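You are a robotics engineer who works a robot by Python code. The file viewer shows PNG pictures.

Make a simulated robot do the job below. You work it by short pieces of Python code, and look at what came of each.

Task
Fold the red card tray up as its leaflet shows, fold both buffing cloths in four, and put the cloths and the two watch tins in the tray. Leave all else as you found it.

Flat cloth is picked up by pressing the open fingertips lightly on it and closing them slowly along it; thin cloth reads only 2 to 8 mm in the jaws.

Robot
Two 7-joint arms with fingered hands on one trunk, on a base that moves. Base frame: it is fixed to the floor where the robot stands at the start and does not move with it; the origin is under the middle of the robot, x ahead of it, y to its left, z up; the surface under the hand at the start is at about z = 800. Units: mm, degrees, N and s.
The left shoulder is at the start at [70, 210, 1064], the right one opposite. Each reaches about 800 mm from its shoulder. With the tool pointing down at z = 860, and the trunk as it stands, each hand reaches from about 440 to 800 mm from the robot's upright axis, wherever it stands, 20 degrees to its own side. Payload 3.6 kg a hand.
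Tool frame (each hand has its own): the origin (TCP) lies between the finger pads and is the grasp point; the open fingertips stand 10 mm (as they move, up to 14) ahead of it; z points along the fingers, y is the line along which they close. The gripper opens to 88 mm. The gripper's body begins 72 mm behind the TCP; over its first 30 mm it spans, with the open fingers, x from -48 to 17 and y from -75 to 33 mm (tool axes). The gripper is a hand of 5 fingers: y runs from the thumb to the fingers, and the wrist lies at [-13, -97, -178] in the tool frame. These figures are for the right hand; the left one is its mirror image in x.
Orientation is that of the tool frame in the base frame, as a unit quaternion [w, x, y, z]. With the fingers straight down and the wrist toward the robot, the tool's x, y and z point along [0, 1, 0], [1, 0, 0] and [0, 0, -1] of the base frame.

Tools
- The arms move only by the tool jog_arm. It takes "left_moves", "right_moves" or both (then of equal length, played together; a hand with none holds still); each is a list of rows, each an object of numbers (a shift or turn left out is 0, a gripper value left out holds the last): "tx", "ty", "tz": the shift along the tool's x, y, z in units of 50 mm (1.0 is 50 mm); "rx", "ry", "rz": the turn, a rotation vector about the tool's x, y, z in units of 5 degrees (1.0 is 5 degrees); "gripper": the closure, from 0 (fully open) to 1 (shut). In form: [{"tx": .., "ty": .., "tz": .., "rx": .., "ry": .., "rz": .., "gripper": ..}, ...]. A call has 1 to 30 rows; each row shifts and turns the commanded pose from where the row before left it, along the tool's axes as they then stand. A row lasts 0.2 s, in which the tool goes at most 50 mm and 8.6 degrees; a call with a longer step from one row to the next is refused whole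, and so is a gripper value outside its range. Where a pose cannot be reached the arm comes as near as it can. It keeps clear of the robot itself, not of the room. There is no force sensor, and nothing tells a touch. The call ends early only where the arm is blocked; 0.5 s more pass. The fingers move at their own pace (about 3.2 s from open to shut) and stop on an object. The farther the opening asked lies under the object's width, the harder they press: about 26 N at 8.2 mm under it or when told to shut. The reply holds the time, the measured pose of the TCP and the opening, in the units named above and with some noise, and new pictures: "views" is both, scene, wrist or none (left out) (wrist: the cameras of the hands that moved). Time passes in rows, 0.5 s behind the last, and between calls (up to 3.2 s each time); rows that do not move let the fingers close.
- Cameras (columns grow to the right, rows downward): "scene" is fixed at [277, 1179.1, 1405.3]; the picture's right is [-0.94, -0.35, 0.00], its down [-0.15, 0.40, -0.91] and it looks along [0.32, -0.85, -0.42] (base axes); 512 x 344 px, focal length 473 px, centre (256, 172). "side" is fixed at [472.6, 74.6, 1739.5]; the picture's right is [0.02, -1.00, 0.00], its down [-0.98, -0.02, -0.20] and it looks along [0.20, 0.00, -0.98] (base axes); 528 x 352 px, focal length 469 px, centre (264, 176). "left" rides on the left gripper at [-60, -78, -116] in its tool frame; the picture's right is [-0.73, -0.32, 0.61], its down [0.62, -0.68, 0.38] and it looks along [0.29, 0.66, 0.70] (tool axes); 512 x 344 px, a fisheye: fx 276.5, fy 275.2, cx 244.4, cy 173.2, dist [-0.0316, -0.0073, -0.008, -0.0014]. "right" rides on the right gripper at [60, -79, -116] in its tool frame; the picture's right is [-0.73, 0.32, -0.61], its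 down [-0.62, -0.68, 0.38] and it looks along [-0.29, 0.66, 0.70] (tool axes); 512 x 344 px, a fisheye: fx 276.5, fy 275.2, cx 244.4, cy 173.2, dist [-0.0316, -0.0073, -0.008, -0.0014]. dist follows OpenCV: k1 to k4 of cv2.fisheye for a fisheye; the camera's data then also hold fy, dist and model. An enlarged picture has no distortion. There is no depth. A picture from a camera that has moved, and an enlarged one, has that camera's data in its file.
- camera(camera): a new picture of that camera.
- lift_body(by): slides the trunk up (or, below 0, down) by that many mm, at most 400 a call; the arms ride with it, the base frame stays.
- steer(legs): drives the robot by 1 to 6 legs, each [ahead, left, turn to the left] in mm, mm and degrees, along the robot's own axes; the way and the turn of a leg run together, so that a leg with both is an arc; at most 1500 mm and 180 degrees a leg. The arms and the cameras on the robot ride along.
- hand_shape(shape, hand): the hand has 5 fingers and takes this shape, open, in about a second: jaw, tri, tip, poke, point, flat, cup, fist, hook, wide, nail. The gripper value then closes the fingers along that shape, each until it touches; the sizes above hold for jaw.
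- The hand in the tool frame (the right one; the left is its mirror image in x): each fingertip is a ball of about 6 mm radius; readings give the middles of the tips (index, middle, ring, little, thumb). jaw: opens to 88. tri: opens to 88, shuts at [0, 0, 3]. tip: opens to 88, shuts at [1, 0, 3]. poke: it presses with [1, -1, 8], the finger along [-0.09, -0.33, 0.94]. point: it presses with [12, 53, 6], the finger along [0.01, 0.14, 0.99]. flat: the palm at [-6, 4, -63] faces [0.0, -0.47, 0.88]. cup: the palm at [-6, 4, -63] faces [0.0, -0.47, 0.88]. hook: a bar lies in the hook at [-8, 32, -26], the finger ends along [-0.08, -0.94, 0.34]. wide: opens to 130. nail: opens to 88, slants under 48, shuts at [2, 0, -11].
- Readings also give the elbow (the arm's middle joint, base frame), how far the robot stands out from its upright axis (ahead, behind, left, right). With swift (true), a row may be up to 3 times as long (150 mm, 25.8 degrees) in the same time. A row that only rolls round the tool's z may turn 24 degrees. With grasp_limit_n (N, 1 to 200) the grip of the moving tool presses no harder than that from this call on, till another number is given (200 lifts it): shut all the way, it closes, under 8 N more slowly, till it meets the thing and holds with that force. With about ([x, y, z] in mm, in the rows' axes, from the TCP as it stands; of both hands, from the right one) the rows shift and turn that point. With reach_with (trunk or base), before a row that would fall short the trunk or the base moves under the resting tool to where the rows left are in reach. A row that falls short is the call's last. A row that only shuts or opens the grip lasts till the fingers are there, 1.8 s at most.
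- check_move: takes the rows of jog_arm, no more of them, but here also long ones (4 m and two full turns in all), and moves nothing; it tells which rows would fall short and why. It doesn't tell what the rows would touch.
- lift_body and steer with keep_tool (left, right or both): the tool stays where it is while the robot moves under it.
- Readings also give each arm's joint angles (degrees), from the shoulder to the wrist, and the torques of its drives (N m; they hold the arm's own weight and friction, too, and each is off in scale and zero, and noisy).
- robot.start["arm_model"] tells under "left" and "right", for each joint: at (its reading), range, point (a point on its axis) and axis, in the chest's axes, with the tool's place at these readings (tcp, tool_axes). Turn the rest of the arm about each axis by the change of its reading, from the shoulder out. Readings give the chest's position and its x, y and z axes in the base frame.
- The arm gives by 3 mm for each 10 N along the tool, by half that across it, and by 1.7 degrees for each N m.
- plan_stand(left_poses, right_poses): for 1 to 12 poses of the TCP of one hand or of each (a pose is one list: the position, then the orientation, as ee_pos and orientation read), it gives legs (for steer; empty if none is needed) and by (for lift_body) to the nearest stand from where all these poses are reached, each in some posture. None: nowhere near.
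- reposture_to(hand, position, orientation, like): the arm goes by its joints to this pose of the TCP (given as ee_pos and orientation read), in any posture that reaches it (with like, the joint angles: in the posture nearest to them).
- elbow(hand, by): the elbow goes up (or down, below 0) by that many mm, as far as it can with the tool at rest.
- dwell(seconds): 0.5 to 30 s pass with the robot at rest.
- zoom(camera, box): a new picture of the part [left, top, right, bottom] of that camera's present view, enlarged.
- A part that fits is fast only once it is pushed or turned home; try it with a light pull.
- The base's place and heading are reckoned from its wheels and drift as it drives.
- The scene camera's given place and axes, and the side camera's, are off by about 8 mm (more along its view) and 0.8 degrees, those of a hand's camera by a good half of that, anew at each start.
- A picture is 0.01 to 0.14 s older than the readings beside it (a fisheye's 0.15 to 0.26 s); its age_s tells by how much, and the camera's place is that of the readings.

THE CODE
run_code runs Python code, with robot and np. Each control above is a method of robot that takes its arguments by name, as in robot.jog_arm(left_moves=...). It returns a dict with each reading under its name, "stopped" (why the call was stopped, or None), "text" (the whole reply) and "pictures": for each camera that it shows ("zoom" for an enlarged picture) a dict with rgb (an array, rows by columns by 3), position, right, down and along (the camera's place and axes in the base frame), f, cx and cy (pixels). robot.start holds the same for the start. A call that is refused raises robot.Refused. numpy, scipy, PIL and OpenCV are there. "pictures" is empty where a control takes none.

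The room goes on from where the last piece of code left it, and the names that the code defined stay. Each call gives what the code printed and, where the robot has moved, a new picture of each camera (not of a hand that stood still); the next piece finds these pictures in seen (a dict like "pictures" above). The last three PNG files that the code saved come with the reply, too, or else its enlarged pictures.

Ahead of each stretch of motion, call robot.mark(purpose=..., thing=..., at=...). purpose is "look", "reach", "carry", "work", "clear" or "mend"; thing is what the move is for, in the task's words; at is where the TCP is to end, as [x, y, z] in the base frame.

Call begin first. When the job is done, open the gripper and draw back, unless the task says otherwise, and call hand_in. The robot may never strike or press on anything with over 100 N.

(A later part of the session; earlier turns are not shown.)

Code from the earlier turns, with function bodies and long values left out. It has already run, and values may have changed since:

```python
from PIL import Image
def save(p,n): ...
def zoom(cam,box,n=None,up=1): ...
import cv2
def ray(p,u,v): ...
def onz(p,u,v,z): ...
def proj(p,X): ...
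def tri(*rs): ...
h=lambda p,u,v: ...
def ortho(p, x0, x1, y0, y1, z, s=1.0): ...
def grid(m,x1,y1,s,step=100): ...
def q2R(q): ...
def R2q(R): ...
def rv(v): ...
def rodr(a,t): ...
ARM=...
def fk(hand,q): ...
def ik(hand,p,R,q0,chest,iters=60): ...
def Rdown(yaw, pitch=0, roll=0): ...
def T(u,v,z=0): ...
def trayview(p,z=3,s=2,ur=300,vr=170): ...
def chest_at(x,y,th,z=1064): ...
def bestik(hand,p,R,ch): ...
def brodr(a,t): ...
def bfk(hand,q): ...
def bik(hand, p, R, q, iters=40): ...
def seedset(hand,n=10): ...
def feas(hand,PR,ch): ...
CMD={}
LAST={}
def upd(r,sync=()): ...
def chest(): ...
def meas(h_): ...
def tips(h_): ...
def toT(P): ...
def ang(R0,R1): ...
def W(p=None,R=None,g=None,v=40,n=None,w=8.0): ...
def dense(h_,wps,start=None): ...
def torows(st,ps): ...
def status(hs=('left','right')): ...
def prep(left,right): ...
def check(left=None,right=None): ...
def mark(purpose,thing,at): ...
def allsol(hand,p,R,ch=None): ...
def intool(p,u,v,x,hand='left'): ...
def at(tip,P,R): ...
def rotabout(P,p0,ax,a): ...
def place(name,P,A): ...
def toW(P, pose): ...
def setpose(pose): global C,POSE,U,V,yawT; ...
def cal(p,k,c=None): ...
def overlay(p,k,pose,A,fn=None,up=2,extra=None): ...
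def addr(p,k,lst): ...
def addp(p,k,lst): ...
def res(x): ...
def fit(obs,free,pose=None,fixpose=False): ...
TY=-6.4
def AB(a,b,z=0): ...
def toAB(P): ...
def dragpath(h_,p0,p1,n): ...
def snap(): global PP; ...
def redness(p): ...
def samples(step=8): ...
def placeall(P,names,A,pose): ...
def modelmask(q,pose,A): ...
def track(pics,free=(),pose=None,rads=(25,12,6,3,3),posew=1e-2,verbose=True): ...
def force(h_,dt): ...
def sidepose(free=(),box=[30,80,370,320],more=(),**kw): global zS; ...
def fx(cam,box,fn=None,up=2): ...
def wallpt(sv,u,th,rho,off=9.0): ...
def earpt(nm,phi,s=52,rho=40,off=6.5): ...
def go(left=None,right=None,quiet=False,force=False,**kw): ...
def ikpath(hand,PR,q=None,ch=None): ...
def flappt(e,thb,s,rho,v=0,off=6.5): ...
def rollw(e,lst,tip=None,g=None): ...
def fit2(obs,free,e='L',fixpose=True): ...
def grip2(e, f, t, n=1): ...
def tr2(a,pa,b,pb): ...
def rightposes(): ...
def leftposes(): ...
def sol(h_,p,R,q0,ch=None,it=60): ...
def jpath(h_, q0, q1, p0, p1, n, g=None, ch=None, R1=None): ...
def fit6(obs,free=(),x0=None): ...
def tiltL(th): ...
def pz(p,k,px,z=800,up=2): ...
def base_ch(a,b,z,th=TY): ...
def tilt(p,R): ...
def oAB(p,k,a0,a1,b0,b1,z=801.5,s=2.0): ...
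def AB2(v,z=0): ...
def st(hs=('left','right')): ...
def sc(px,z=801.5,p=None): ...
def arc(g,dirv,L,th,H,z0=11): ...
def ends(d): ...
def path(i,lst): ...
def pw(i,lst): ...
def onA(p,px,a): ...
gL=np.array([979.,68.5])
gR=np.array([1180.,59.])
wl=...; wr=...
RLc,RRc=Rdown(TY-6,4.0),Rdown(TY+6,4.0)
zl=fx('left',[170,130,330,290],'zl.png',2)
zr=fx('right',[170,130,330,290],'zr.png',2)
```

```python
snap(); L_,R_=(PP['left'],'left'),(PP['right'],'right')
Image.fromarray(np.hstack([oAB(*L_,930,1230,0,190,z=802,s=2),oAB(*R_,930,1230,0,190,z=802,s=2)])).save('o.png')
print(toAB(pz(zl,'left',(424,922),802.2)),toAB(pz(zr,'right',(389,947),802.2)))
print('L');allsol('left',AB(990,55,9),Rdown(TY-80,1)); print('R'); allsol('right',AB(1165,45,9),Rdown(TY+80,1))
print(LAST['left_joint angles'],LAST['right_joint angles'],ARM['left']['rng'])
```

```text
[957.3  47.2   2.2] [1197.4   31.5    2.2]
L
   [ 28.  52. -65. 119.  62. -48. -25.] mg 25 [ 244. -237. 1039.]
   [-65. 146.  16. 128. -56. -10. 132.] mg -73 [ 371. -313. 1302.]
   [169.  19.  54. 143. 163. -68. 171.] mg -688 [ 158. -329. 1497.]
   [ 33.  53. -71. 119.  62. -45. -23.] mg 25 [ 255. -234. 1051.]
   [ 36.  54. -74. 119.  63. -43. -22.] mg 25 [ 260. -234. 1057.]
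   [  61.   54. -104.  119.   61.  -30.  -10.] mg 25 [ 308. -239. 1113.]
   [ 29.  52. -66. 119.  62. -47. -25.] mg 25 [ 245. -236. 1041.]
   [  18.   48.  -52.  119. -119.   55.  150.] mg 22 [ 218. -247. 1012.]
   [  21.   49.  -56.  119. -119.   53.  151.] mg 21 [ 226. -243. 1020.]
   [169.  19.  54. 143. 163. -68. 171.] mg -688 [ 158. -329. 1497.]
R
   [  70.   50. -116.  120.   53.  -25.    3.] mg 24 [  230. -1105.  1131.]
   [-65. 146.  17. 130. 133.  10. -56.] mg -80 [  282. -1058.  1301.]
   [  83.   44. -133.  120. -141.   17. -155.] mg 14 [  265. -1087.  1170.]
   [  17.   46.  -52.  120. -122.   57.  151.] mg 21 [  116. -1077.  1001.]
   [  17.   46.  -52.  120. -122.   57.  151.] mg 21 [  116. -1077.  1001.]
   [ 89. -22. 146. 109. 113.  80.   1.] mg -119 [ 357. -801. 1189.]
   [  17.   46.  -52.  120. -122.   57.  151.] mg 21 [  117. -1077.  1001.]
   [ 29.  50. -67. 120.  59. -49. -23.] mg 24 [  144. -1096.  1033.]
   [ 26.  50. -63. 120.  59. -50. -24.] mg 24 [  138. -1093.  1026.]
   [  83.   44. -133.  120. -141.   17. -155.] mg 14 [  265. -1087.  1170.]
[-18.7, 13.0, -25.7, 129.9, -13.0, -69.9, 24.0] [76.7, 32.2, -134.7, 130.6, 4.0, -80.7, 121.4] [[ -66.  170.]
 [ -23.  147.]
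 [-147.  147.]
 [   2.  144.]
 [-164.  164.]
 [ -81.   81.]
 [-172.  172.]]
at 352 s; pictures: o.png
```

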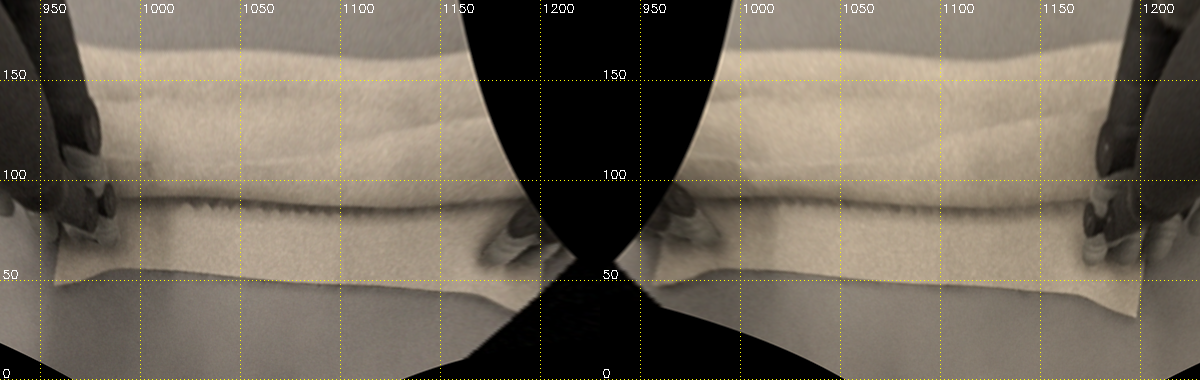

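```python
def tipW(th_ab,zt,span,zf,yaw,n=1):
    # thumb centre at th_ab (table coords), heights of thumb and finger centres, span between them
    pit=np.degrees(np.arcsin((zf-zt+1.2)/span)); R_=Rdown(TY+yaw,pit); g=float(np.clip((100-span)/87,0,1))
    return W(at(np.array([0,-span/2,1.6]),AB2(th_ab,zt),R_),R_,g=g,n=n)
tL,tR=np.array([978.,59.]),np.array([1181.,46.])
wl=[W(AB2(gL,14),g=0.9,n=2),tipW(tL,10.5,36,12,-6,3),tipW(tL,6.8,44,11,-6,1),tipW(tL,6.8,88,11,-6,8),W(n=1)]
wr=[W(AB2(gR,14),g=0.9,n=2),tipW(tR,10.5,36,12,2,3),tipW(tR,6.8,44,11,2,1),tipW(tR,6.8,88,11,2,8),W(n=1)]
mark('mend','cream buffing cloth',wr[-2]['p'])
go(left=wl,right=wr); st()
snap(); L_,R_=(PP['left'],'left'),(PP['right'],'right')
Image.fromarray(np.hstack([oAB(*L_,930,1230,0,220,z=802,s=2),oAB(*R_,930,1230,0,220,z=802,s=2)])).save('o.png')
zc=fx('scene',[355,95,425,140],'zc.png',2)
```

```text
right hand would fall short: row 6 (row 6: joint 3, 6 at its end (1 is at the shoulder); short by 4.0 mm and 3.0 degrees; another posture of the arm reaches the last pose; with reach_with the robot looks for a place from which the rows are in reach)
left fingertips at the last pose, as now bent (base frame): [[413.0, -599.0, 809.0], [417.0, -585.0, 809.0], [416.0, -571.0, 812.0], [421.0, -558.0, 822.0], [417.0, -593.0, 811.0]]
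right fingertips at the last pose, as now bent (base frame): [[380.0, -782.0, 809.0], [378.0, -798.0, 809.0], [376.0, -811.0, 812.0], [375.0, -824.0, 822.0], [385.0, -790.0, 812.0]]
Traceback (most recent call last):
  File "code141", line 10, in <module>
    go(left=wl,right=wr); st()
    ~~^^^^^^^^^^^^^^^^^^
  File "code44", line 9, in go
    if 'every row is in reach' not in t: print(t); raise RuntimeError('not in reach (rows from %d not run)'%a)
                                                   ^^^^^^^^^^^^^^^^^^^^^^^^^^^^^^^^^^^^^^^^^^^^^^^^^^^^^^^^^^^
RuntimeError: not in reach (rows from 0 not run)
at 353 s; pictures: scene, side
```

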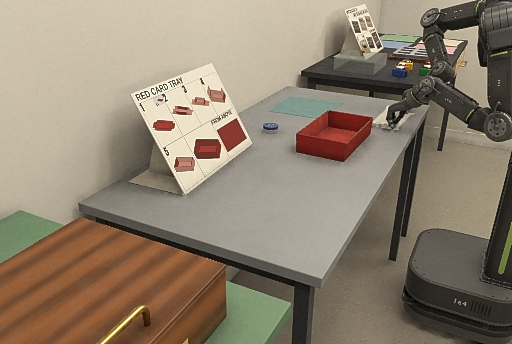

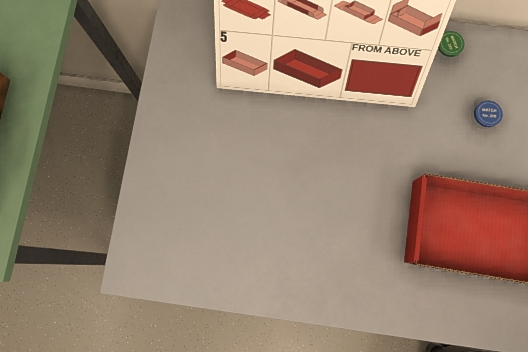

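```python
wr=[W(AB2(gR,14),g=0.9,n=2),tipW(tR,10.5,36,12,11,3),tipW(tR,6.8,44,11,11,1),tipW(tR,6.8,88,11,8,8),W(n=1)]
mark('mend','cream buffing cloth',wr[-2]['p'])
go(left=wl,right=wr); st()
snap(); L_,R_=(PP['left'],'left'),(PP['right'],'right')
Image.fromarray(np.hstack([oAB(*L_,930,1230,0,220,z=802,s=2),oAB(*R_,930,1230,0,220,z=802,s=2)])).save('o.png')
zc=fx('scene',[355,95,425,140],'zc.png',2)
```

```text
left p [ 412.1 -593.6  814.3] T [-742.  -131.4   14.3] dev [-1.3 -0.7  3.2] dang 0.4 w 70.7 q [-11.  13. -26. 126. -10. -73.  24.] el [82.0, -388.0, 916.0]
right p [ 377.3 -784.3  812.7] T [-934.9 -150.2   12.7] dev [-1.6 -1.8  1.6] dang 0.3 w 76.0 q [  72.   37. -125.  127.    6.  -75.  110.] el [279.0, -1058.0, 1123.0]
left AB [983.4 101.4  14.3] dev [-1.3 -0.7  3.2] w 70.7 tips [[991.2, 130.9, 11.1], [976.7, 137.1, 13.6], [964.9, 142.1, 17.2], [979.5, 72.3, 7.6]]
right AB [1176.8   88.    12.7] dev [-1.6 -1.8  1.6] w 76.0 tips [[1166.0, 130.6, 12.7], [1179.2, 133.2, 12.9], [1193.2, 134.3, 15.1], [1183.8, 41.6, 7.8]]
at 357 s; pictures: scene, right, left, side, o.png, zc.png
```

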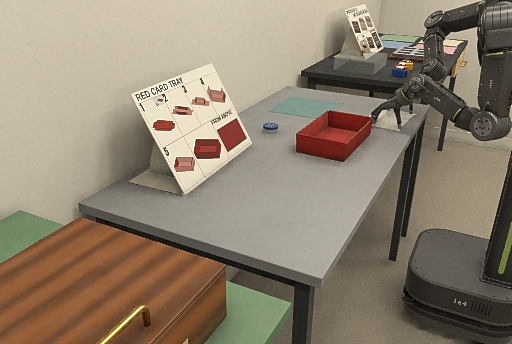

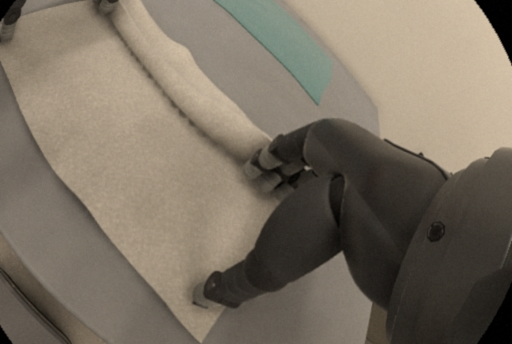

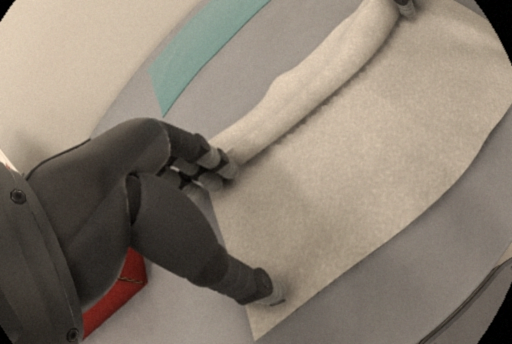

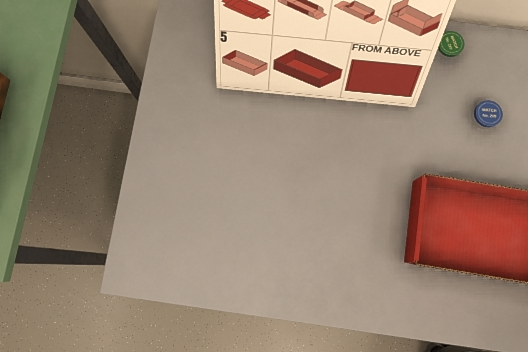

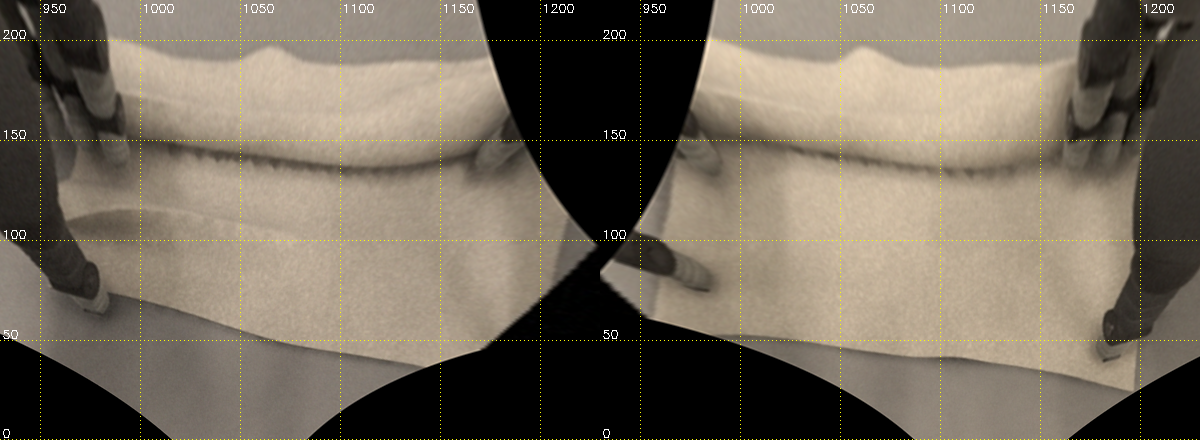

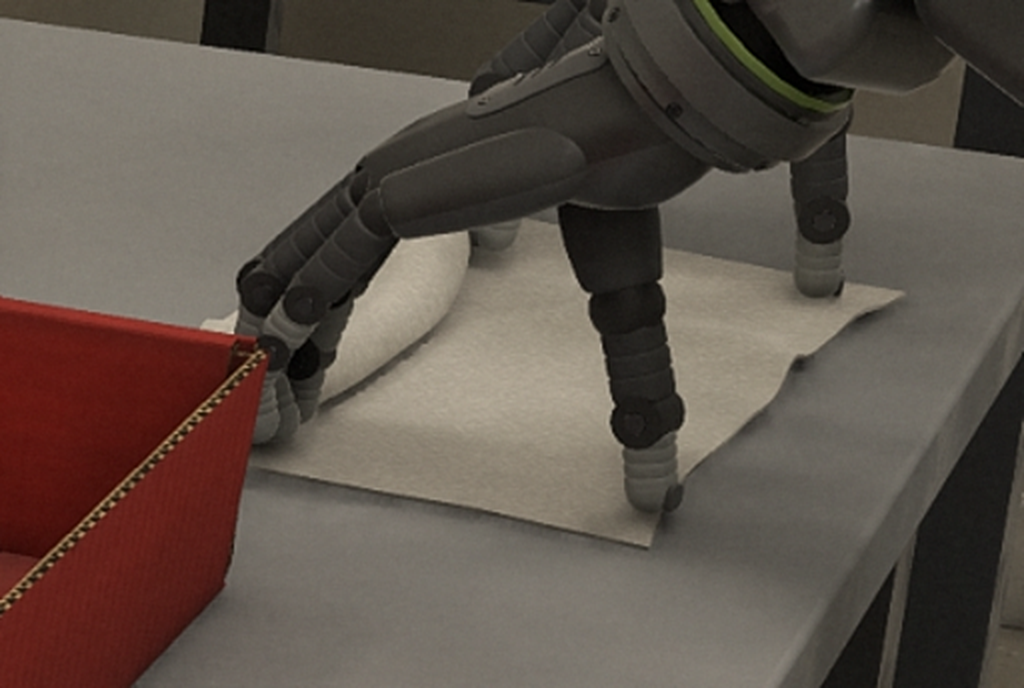

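```python
snap(); L_,R_=(PP['left'],'left'),(PP['right'],'right')
Image.fromarray(np.hstack([oAB(*L_,930,1230,0,220,z=802,s=2),oAB(*R_,930,1230,0,220,z=802,s=2)])).save('o.png')
zl=fx('left',[200,230,330,344],'zl.png',2); zr=fx('right',[140,230,270,344],'zr.png',2)
```

```text
at 357 s; pictures: o.png, zl.png, zr.png
```

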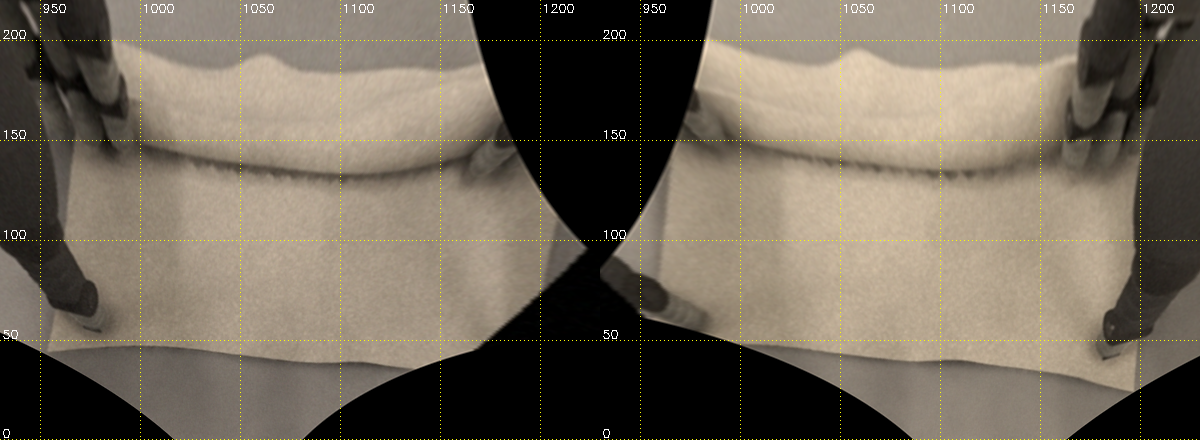

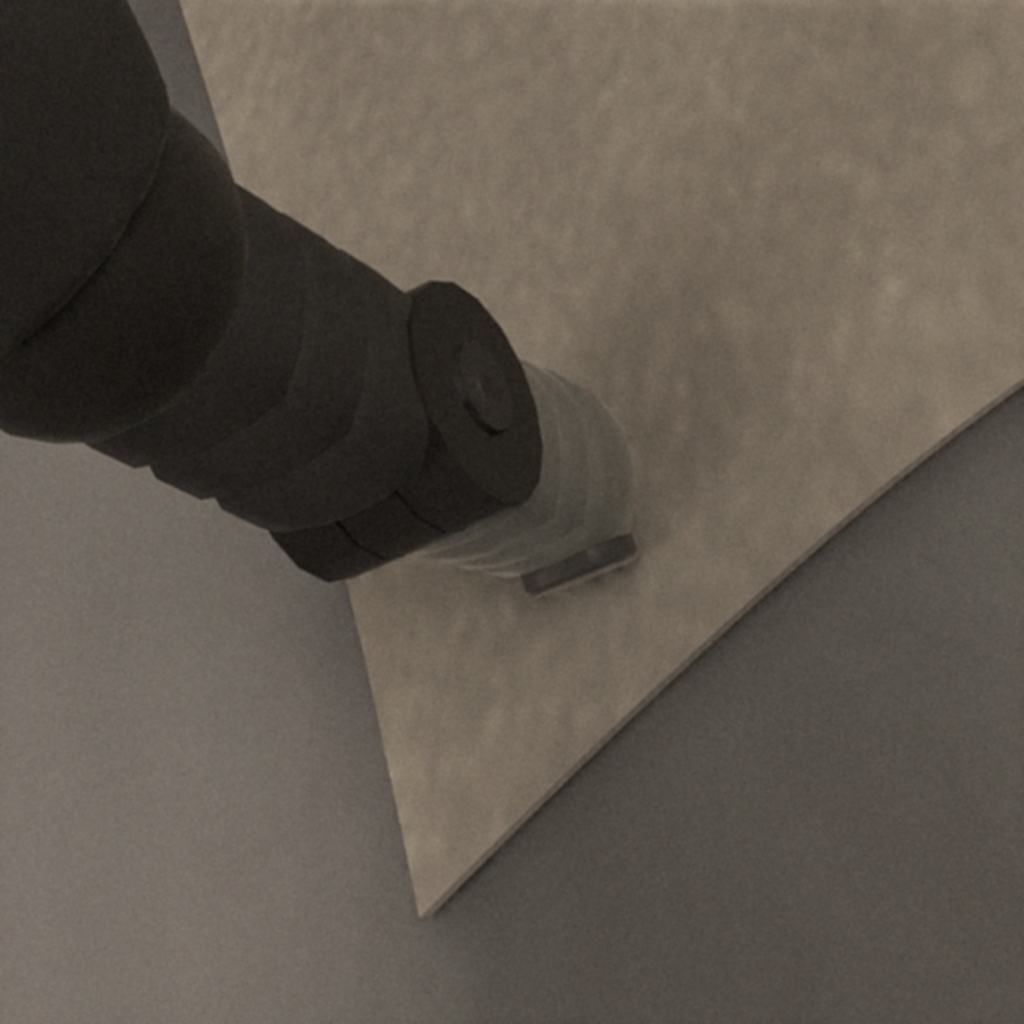

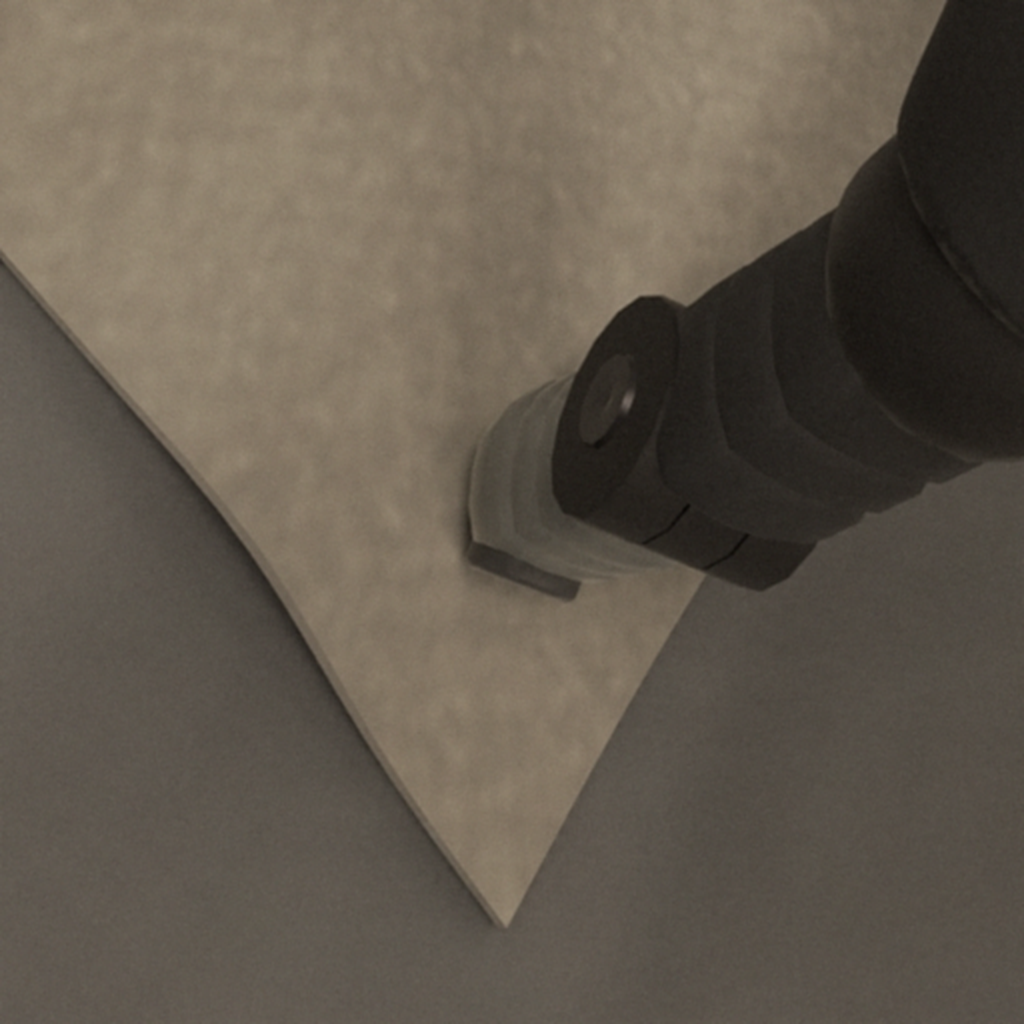

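```python
tL,tR=np.array([978.,59.]),np.array([1182.,44.])
def gather(t_,y0,y1):
    return [tipW(t_,7.0,63,13,y0,5),tipW(t_,6.6,62,6.3,y0,2),tipW(t_,6.6,38,6.8,(y0+y1)/2,6),tipW(t_,7.0,15,8.0,y1,6)]
def fixend(wp,yaw):
    w=wp[-1]; p=w['p'].copy(); p[2]=808.8; wp[-1]=W(p,Rdown(TY+yaw,2),g=1.0,n=6); return wp+[W(n=2)]
wl=fixend(gather(tL,-6,-6),-6); wr=fixend(gather(tR,11,17),17)
print([toAB(w['p']).round(1).tolist() for w in wr[:-1]])
mark('work','cream buffing cloth',wr[-2]['p'])
go(left=wl,right=wr); st()
zl=fx('left',[170,130,330,290],'zl.png',2); zr=fx('right',[170,130,330,290],'zr.png',2)
zc=fx('scene',[355,95,425,140],'zc.png',2)
```

```text
[[1176.1, 74.5, 12.2], [1176.1, 74.4, 8.6], [1177.4, 62.4, 8.9], [1179.9, 50.9, 8.8]]
left p [ 377.2 -586.7  810.7] T [-738.  -166.8   10.7] dev [-0.4 -1.7  1.9] dang 0.2 w 5.0 q [-17.  14. -27. 130. -12. -72.  25.] el [51.0, -378.0, 923.0]
right p [ 339.1 -784.2  810.9] T [-938.  -188.3   10.9] dev [-0.9 -1.   2.1] dang 0.4 w 3.1 q [  69.   42. -126.  132.    0.  -71.  103.] el [256.0, -1078.0, 1116.0]
left AB [980.5  65.9  10.7] dev [-0.4 -1.7  1.9] w 5.0 tips [[985.3, 75.0, 8.6], [972.2, 73.5, 9.2], [958.2, 72.5, 10.8], [980.7, 69.5, 13.2]]
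right AB [1181.    50.1   10.9] dev [-0.9 -1.   2.1] w 3.1 tips [[1171.0, 54.6, 8.6], [1186.9, 62.0, 8.7], [1202.0, 60.4, 10.0], [1181.0, 54.2, 13.4]]
at 363 s; pictures: scene, right, left, side, zl.png, zr.png, zc.png
```

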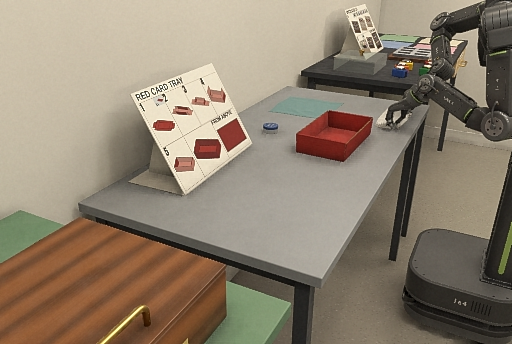

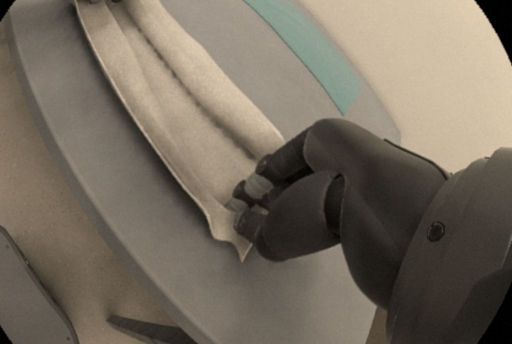

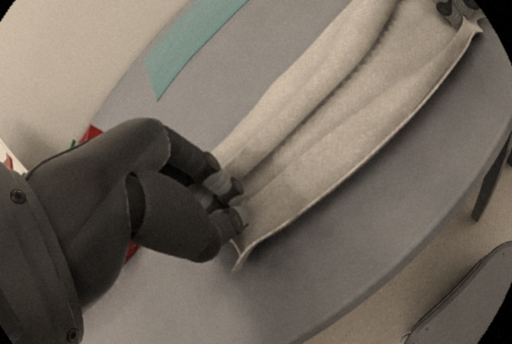

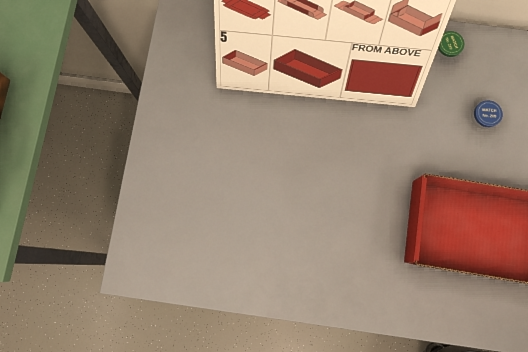

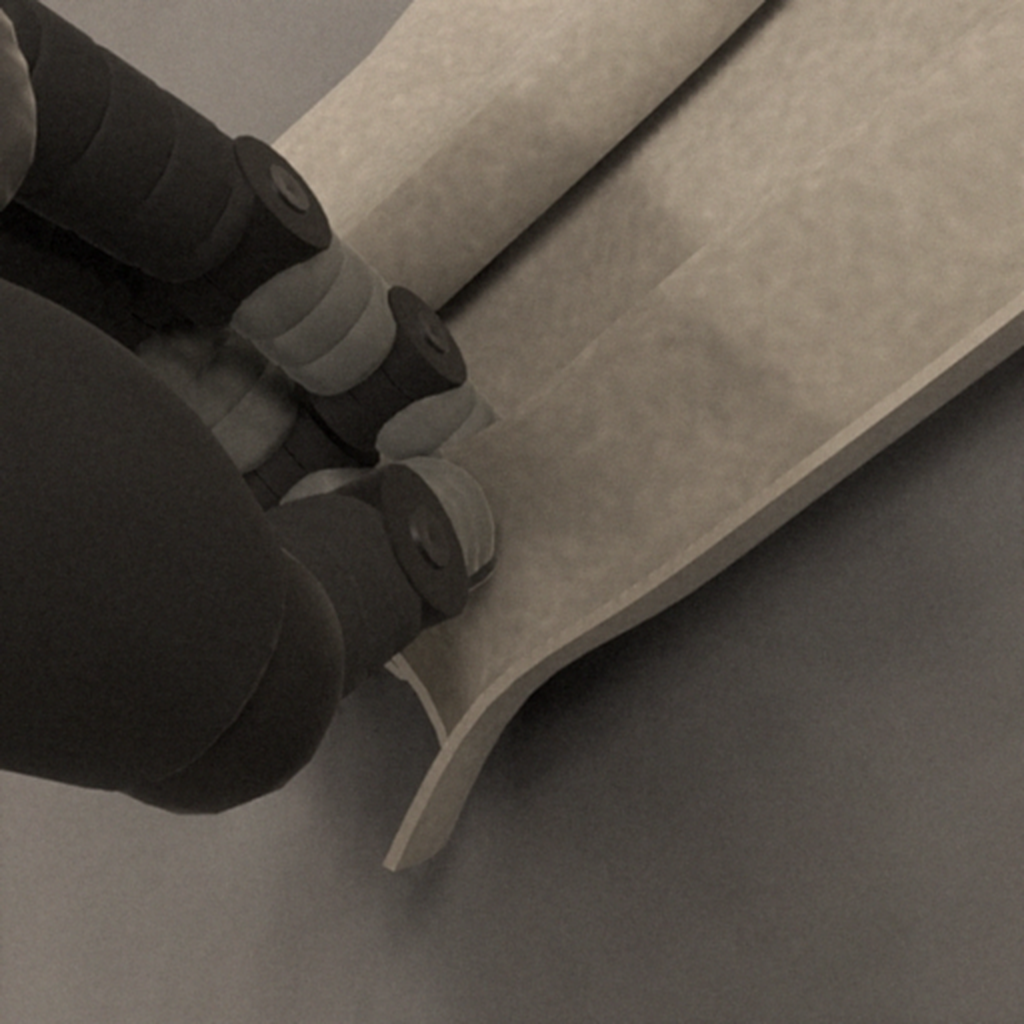

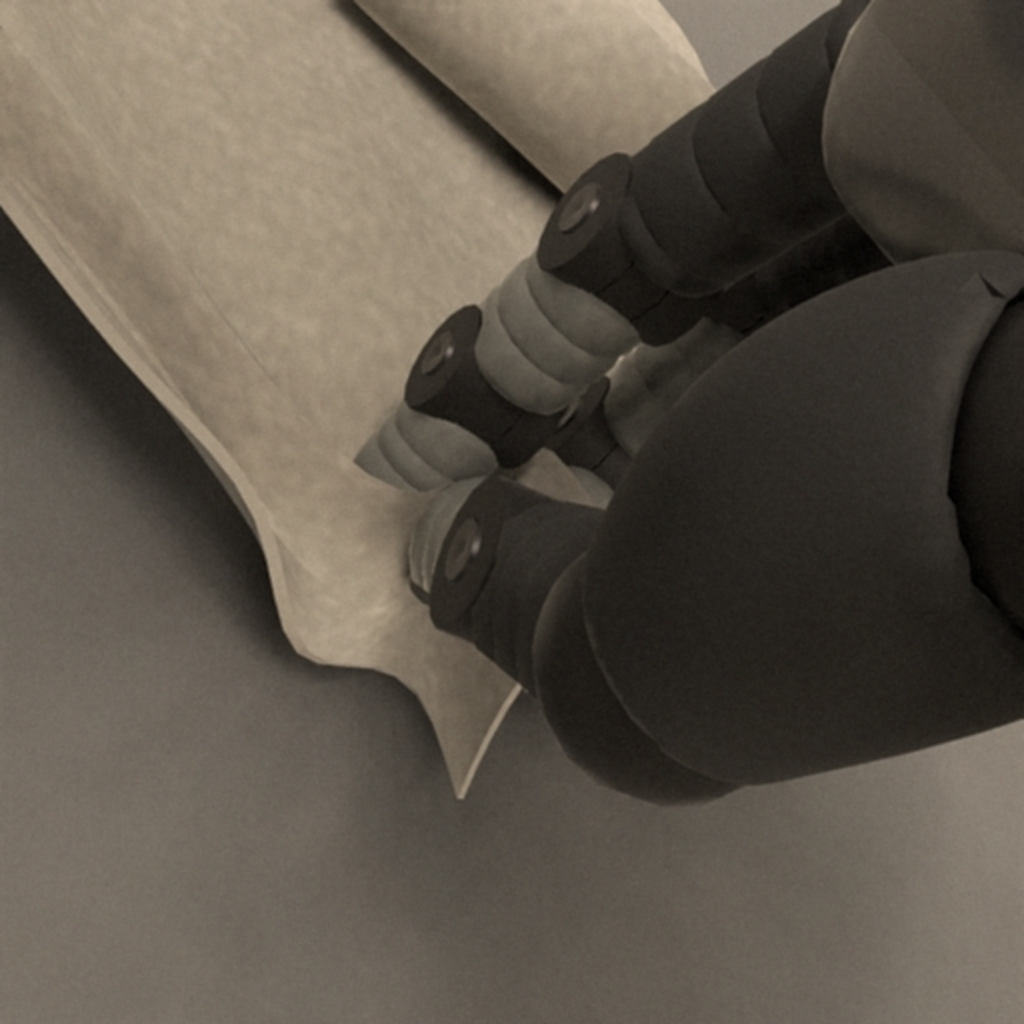

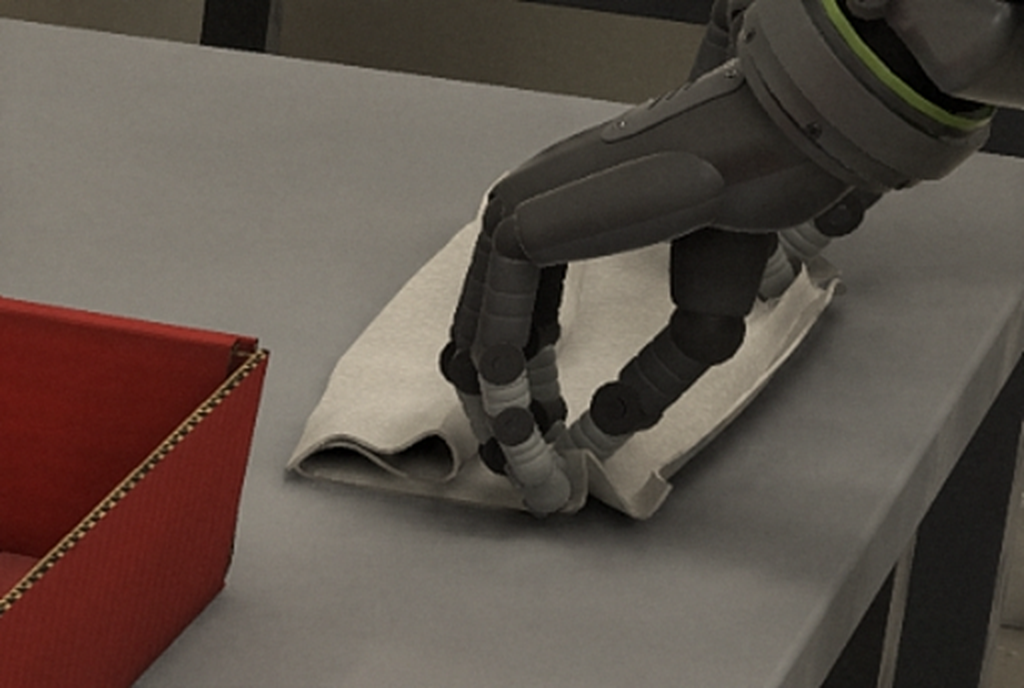

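```python
def both(lst,aL=981.,aR=1183.,yl=-6,yr=10):
    return dict(left=[W(AB(aL,b_,z_),Rdown(TY+yl,p_),n=n_) for b_,z_,p_,n_ in lst],right=[W(AB(aR,b_,z_),Rdown(TY+yr,p_),n=n_) for b_,z_,p_,n_ in lst])
mv=both([(72,50,0,2),(82,130,0,3),(85,205,0,4)],yr=12)
mark('work','cream buffing cloth',AB(1183,85,205))
go(**mv); st()
snap()
zc=fx('scene',[335,45,445,145],'zc.png',2)
Image.fromarray(np.vstack([PP['left']['rgb'],PP['right']['rgb']])).resize((768,1032),Image.BICUBIC).save('lr.png')
```

```text
left hand would fall short: row 7, 8, 9 (row 7: joint 4 at its end (1 is at the shoulder); short by 20.0 mm and 0.0 degrees; the last pose is in reach with the trunk moved by 100.0 mm; with reach_with the robot looks for a place from which the rows are in reach)
right hand would fall short: row 7, 8, 9 (row 7: joint 4 at its end (1 is at the shoulder); short by 20.0 mm and 0.0 degrees; the last pose is in reach with the trunk moved by 100.0 mm; with reach_with the robot looks for a place from which the rows are in reach)
left fingertips at the last pose, as now bent (base frame): [[404.0, -598.0, 1002.0], [404.0, -582.0, 1004.0], [404.0, -569.0, 1006.0], [408.0, -556.0, 1017.0], [398.0, -592.0, 1008.0]]
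right fingertips at the last pose, as now bent (base frame): [[380.0, -784.0, 1003.0], [384.0, -800.0, 1003.0], [378.0, -815.0, 1005.0], [381.0, -828.0, 1016.0], [377.0, -793.0, 1008.0]]
Traceback (most recent call last):
  File "code145", line 6, in <module>
    go(**mv); st()
    ~~^^^^^^
  File "code44", line 9, in go
    if 'every row is in reach' not in t: print(t); raise RuntimeError('not in reach (rows from %d not run)'%a)
                                                   ^^^^^^^^^^^^^^^^^^^^^^^^^^^^^^^^^^^^^^^^^^^^^^^^^^^^^^^^^^^
RuntimeError: not in reach (rows from 0 not run)
at 363 s; pictures: scene, side
```

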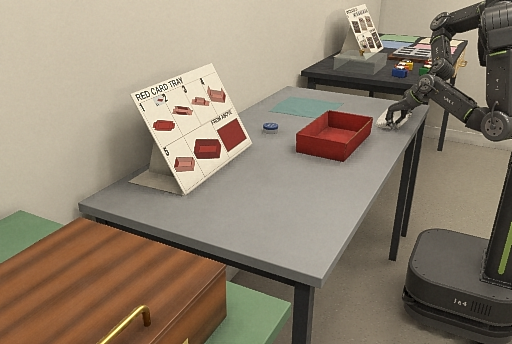

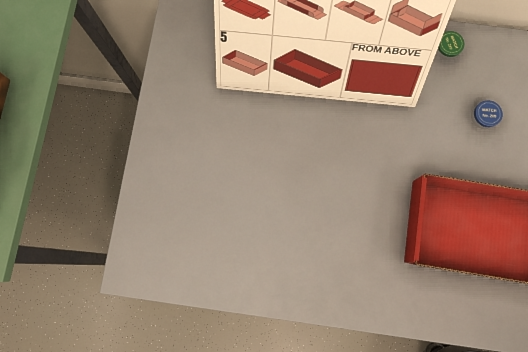

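```python
def chk(mv):
    D,n=prep(mv.get('left'),mv.get('right')); k=int(np.ceil(n/30)); idx=list(range(n-1,-1,-k))[::-1]
    t=robot.check_move(**{h_+'_moves':torows(CMD[h_],[d[i] for i in idx]) for h_,d in D.items()})['text']
    return '%d rows: '%n+' | '.join(l[:150] for l in t.split('\n') if 'fingertips' not in l)
for b_,p_ in((90,-20),(105,-20),(120,-15),(140,-10)):
    mv=both([(72,50,-3,2),((b_+72)/2+5,130,p_*0.6,3),(b_,205,p_,4),(b_,175,p_,1),(b_+110,95,0,4),(b_+40,14,0,4)],yr=12); print(b_,p_,chk(mv))
```

```text
90 -20 18 rows: every row is in reach
105 -20 18 rows: every row is in reach
120 -15 18 rows: every row is in reach
140 -10 18 rows: every row is in reach
at 363 s; pictures: scene, side
```

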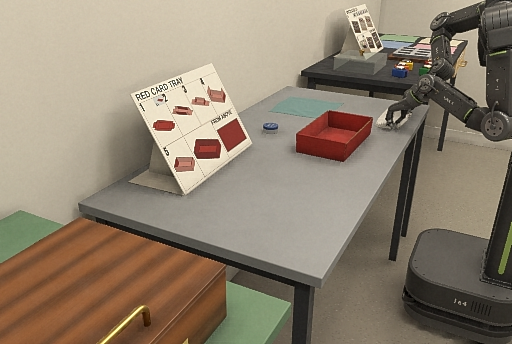

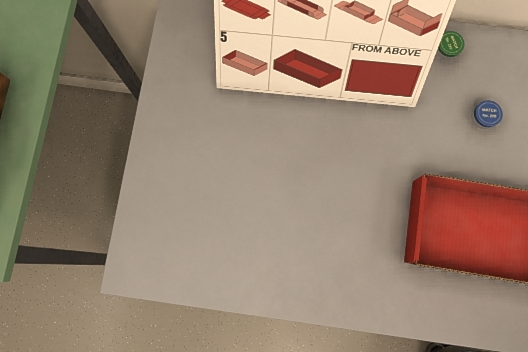

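```python
mv=both([(72,50,-3,2),(86,130,-12,3),(90,205,-20,4)],yr=12)
mark('work','cream buffing cloth',AB(1183,90,205))
go(**mv); st()
snap()
zc=fx('scene',[335,45,445,145],'zc.png',2)
Image.fromarray(np.vstack([PP['left']['rgb'],PP['right']['rgb']])).resize((768,1032),Image.BICUBIC).save('lr.png')
```

```text
left p [ 401.1 -591.3 1006.1] T [-740.6 -142.6  206.1] dev [ 0.  -1.4  1.1] dang 0.1 w 0.3 q [ 114.   40. -117.  133.   78.  -68.   88.] el [363.0, -297.0, 1305.0]
right p [ 378.2 -791.8 1006.1] T [-942.3 -148.7  206.1] dev [-0.4 -1.1  1.1] dang 0.2 w 2.5 q [ 109.   42. -112.  133.   77.  -70.   80.] el [269.0, -1078.0, 1286.0]
left AB [982.4  90.2 206.1] dev [ 0.  -1.4  1.1] w 0.3 tips [[988.2, 98.4, 199.3], [973.6, 95.8, 201.5], [959.8, 93.8, 205.5], [983.7, 94.7, 206.8]]
right AB [1184.2   89.8  206.1] dev [-0.4 -1.1  1.1] w 2.5 tips [[1175.2, 94.9, 201.3], [1191.6, 99.2, 199.2], [1206.3, 95.7, 204.5], [1184.4, 94.5, 207.0]]
at 368 s; pictures: scene, right, left, side, zc.png, lr.png
```

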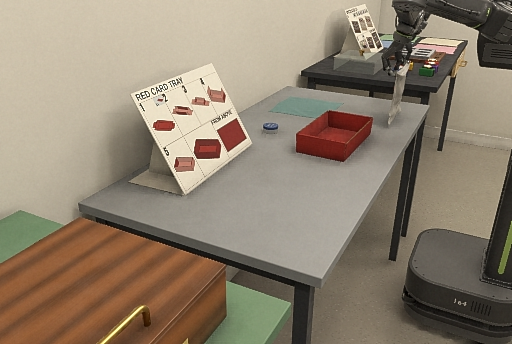

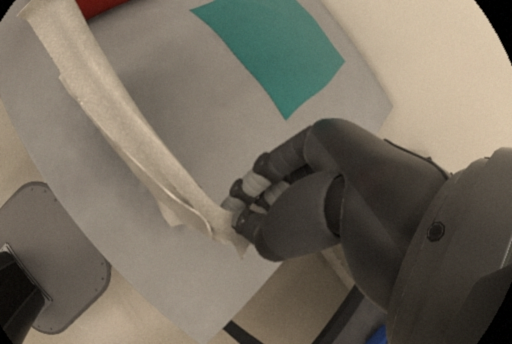

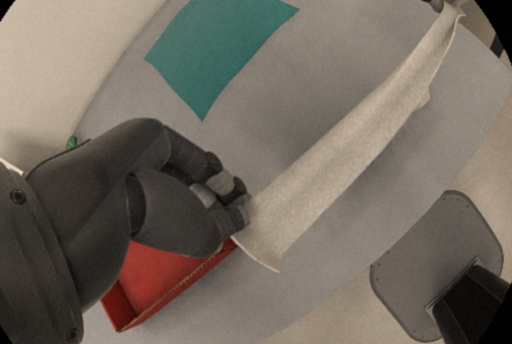

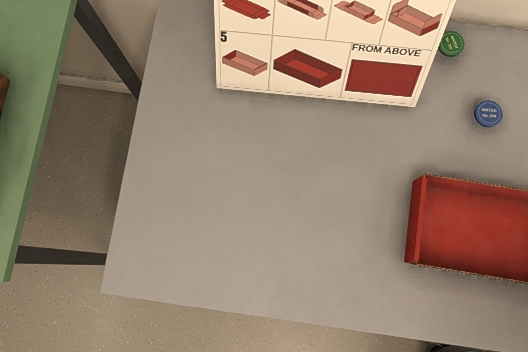

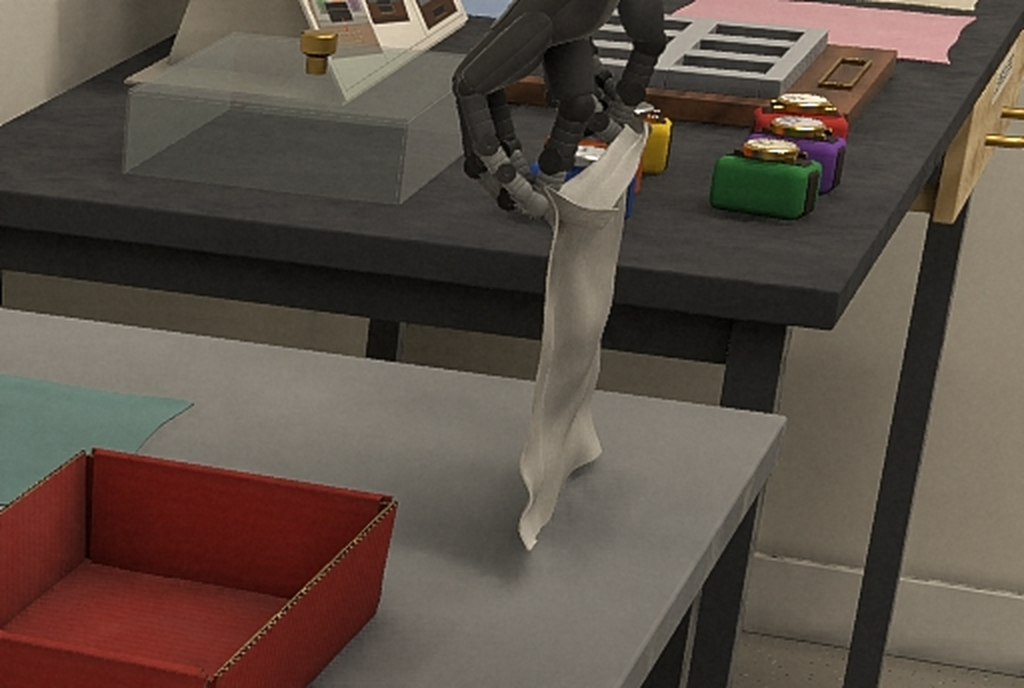

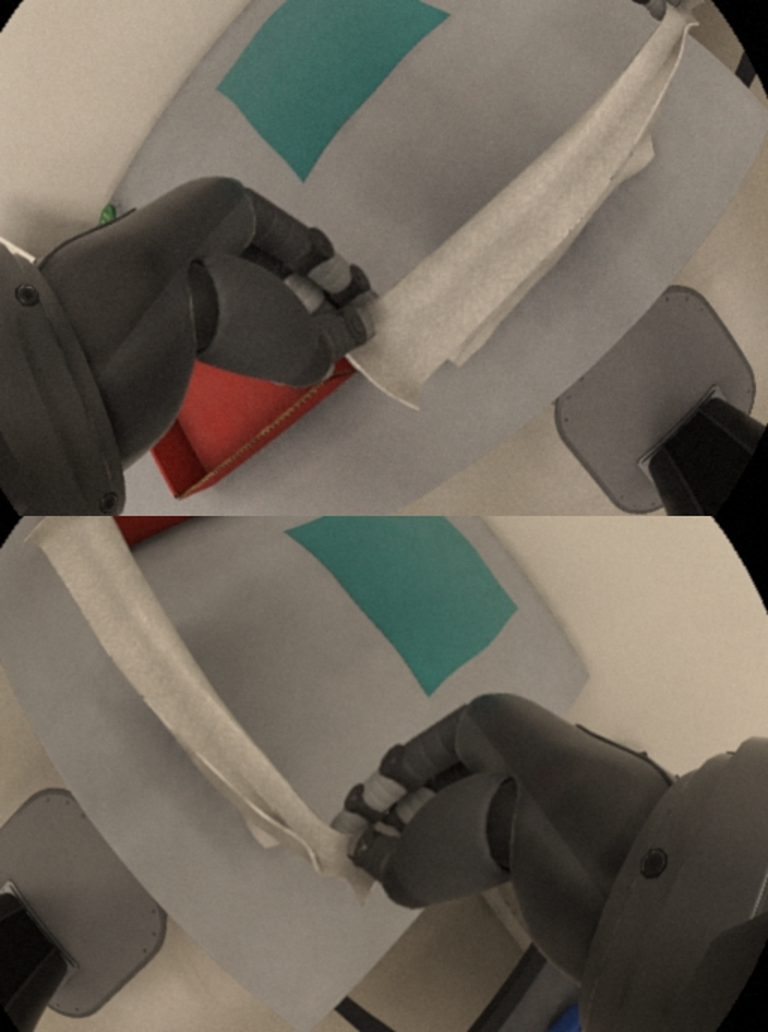

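```python
import inspect
st()
```

```text
left AB [982.4  90.2 206.1] dev [ 0.  -1.4  1.1] w 0.3 tips [[988.2, 98.4, 199.3], [973.6, 95.8, 201.5], [959.8, 93.8, 205.5], [983.7, 94.7, 206.8]]
right AB [1184.2   89.8  206.1] dev [-0.4 -1.1  1.1] w 2.5 tips [[1175.2, 94.9, 201.3], [1191.6, 99.2, 199.2], [1206.3, 95.7, 204.5], [1184.4, 94.5, 207.0]]
at 368 s; pictures: none, as the robot has not moved
```

```python
snap()
from PIL import Image
def sv(fn,a): Image.fromarray(a).save(fn)
im=np.vstack([np.hstack([PP['left']['rgb'],PP['right']['rgb']]),np.hstack([PP['side']['rgb'][:344,:512],PP['scene']['rgb']])])
sv('all.png',cv2.resize(im,None,fx=1.6,fy=1.6,interpolation=cv2.INTER_CUBIC))
zc=fx('scene',[335,45,445,145],'zc.png',2)
zs=fx('side',[330,60,528,352],'zs.png',2)
```

```text
at 371 s; pictures: all.png, zc.png, zs.png
```

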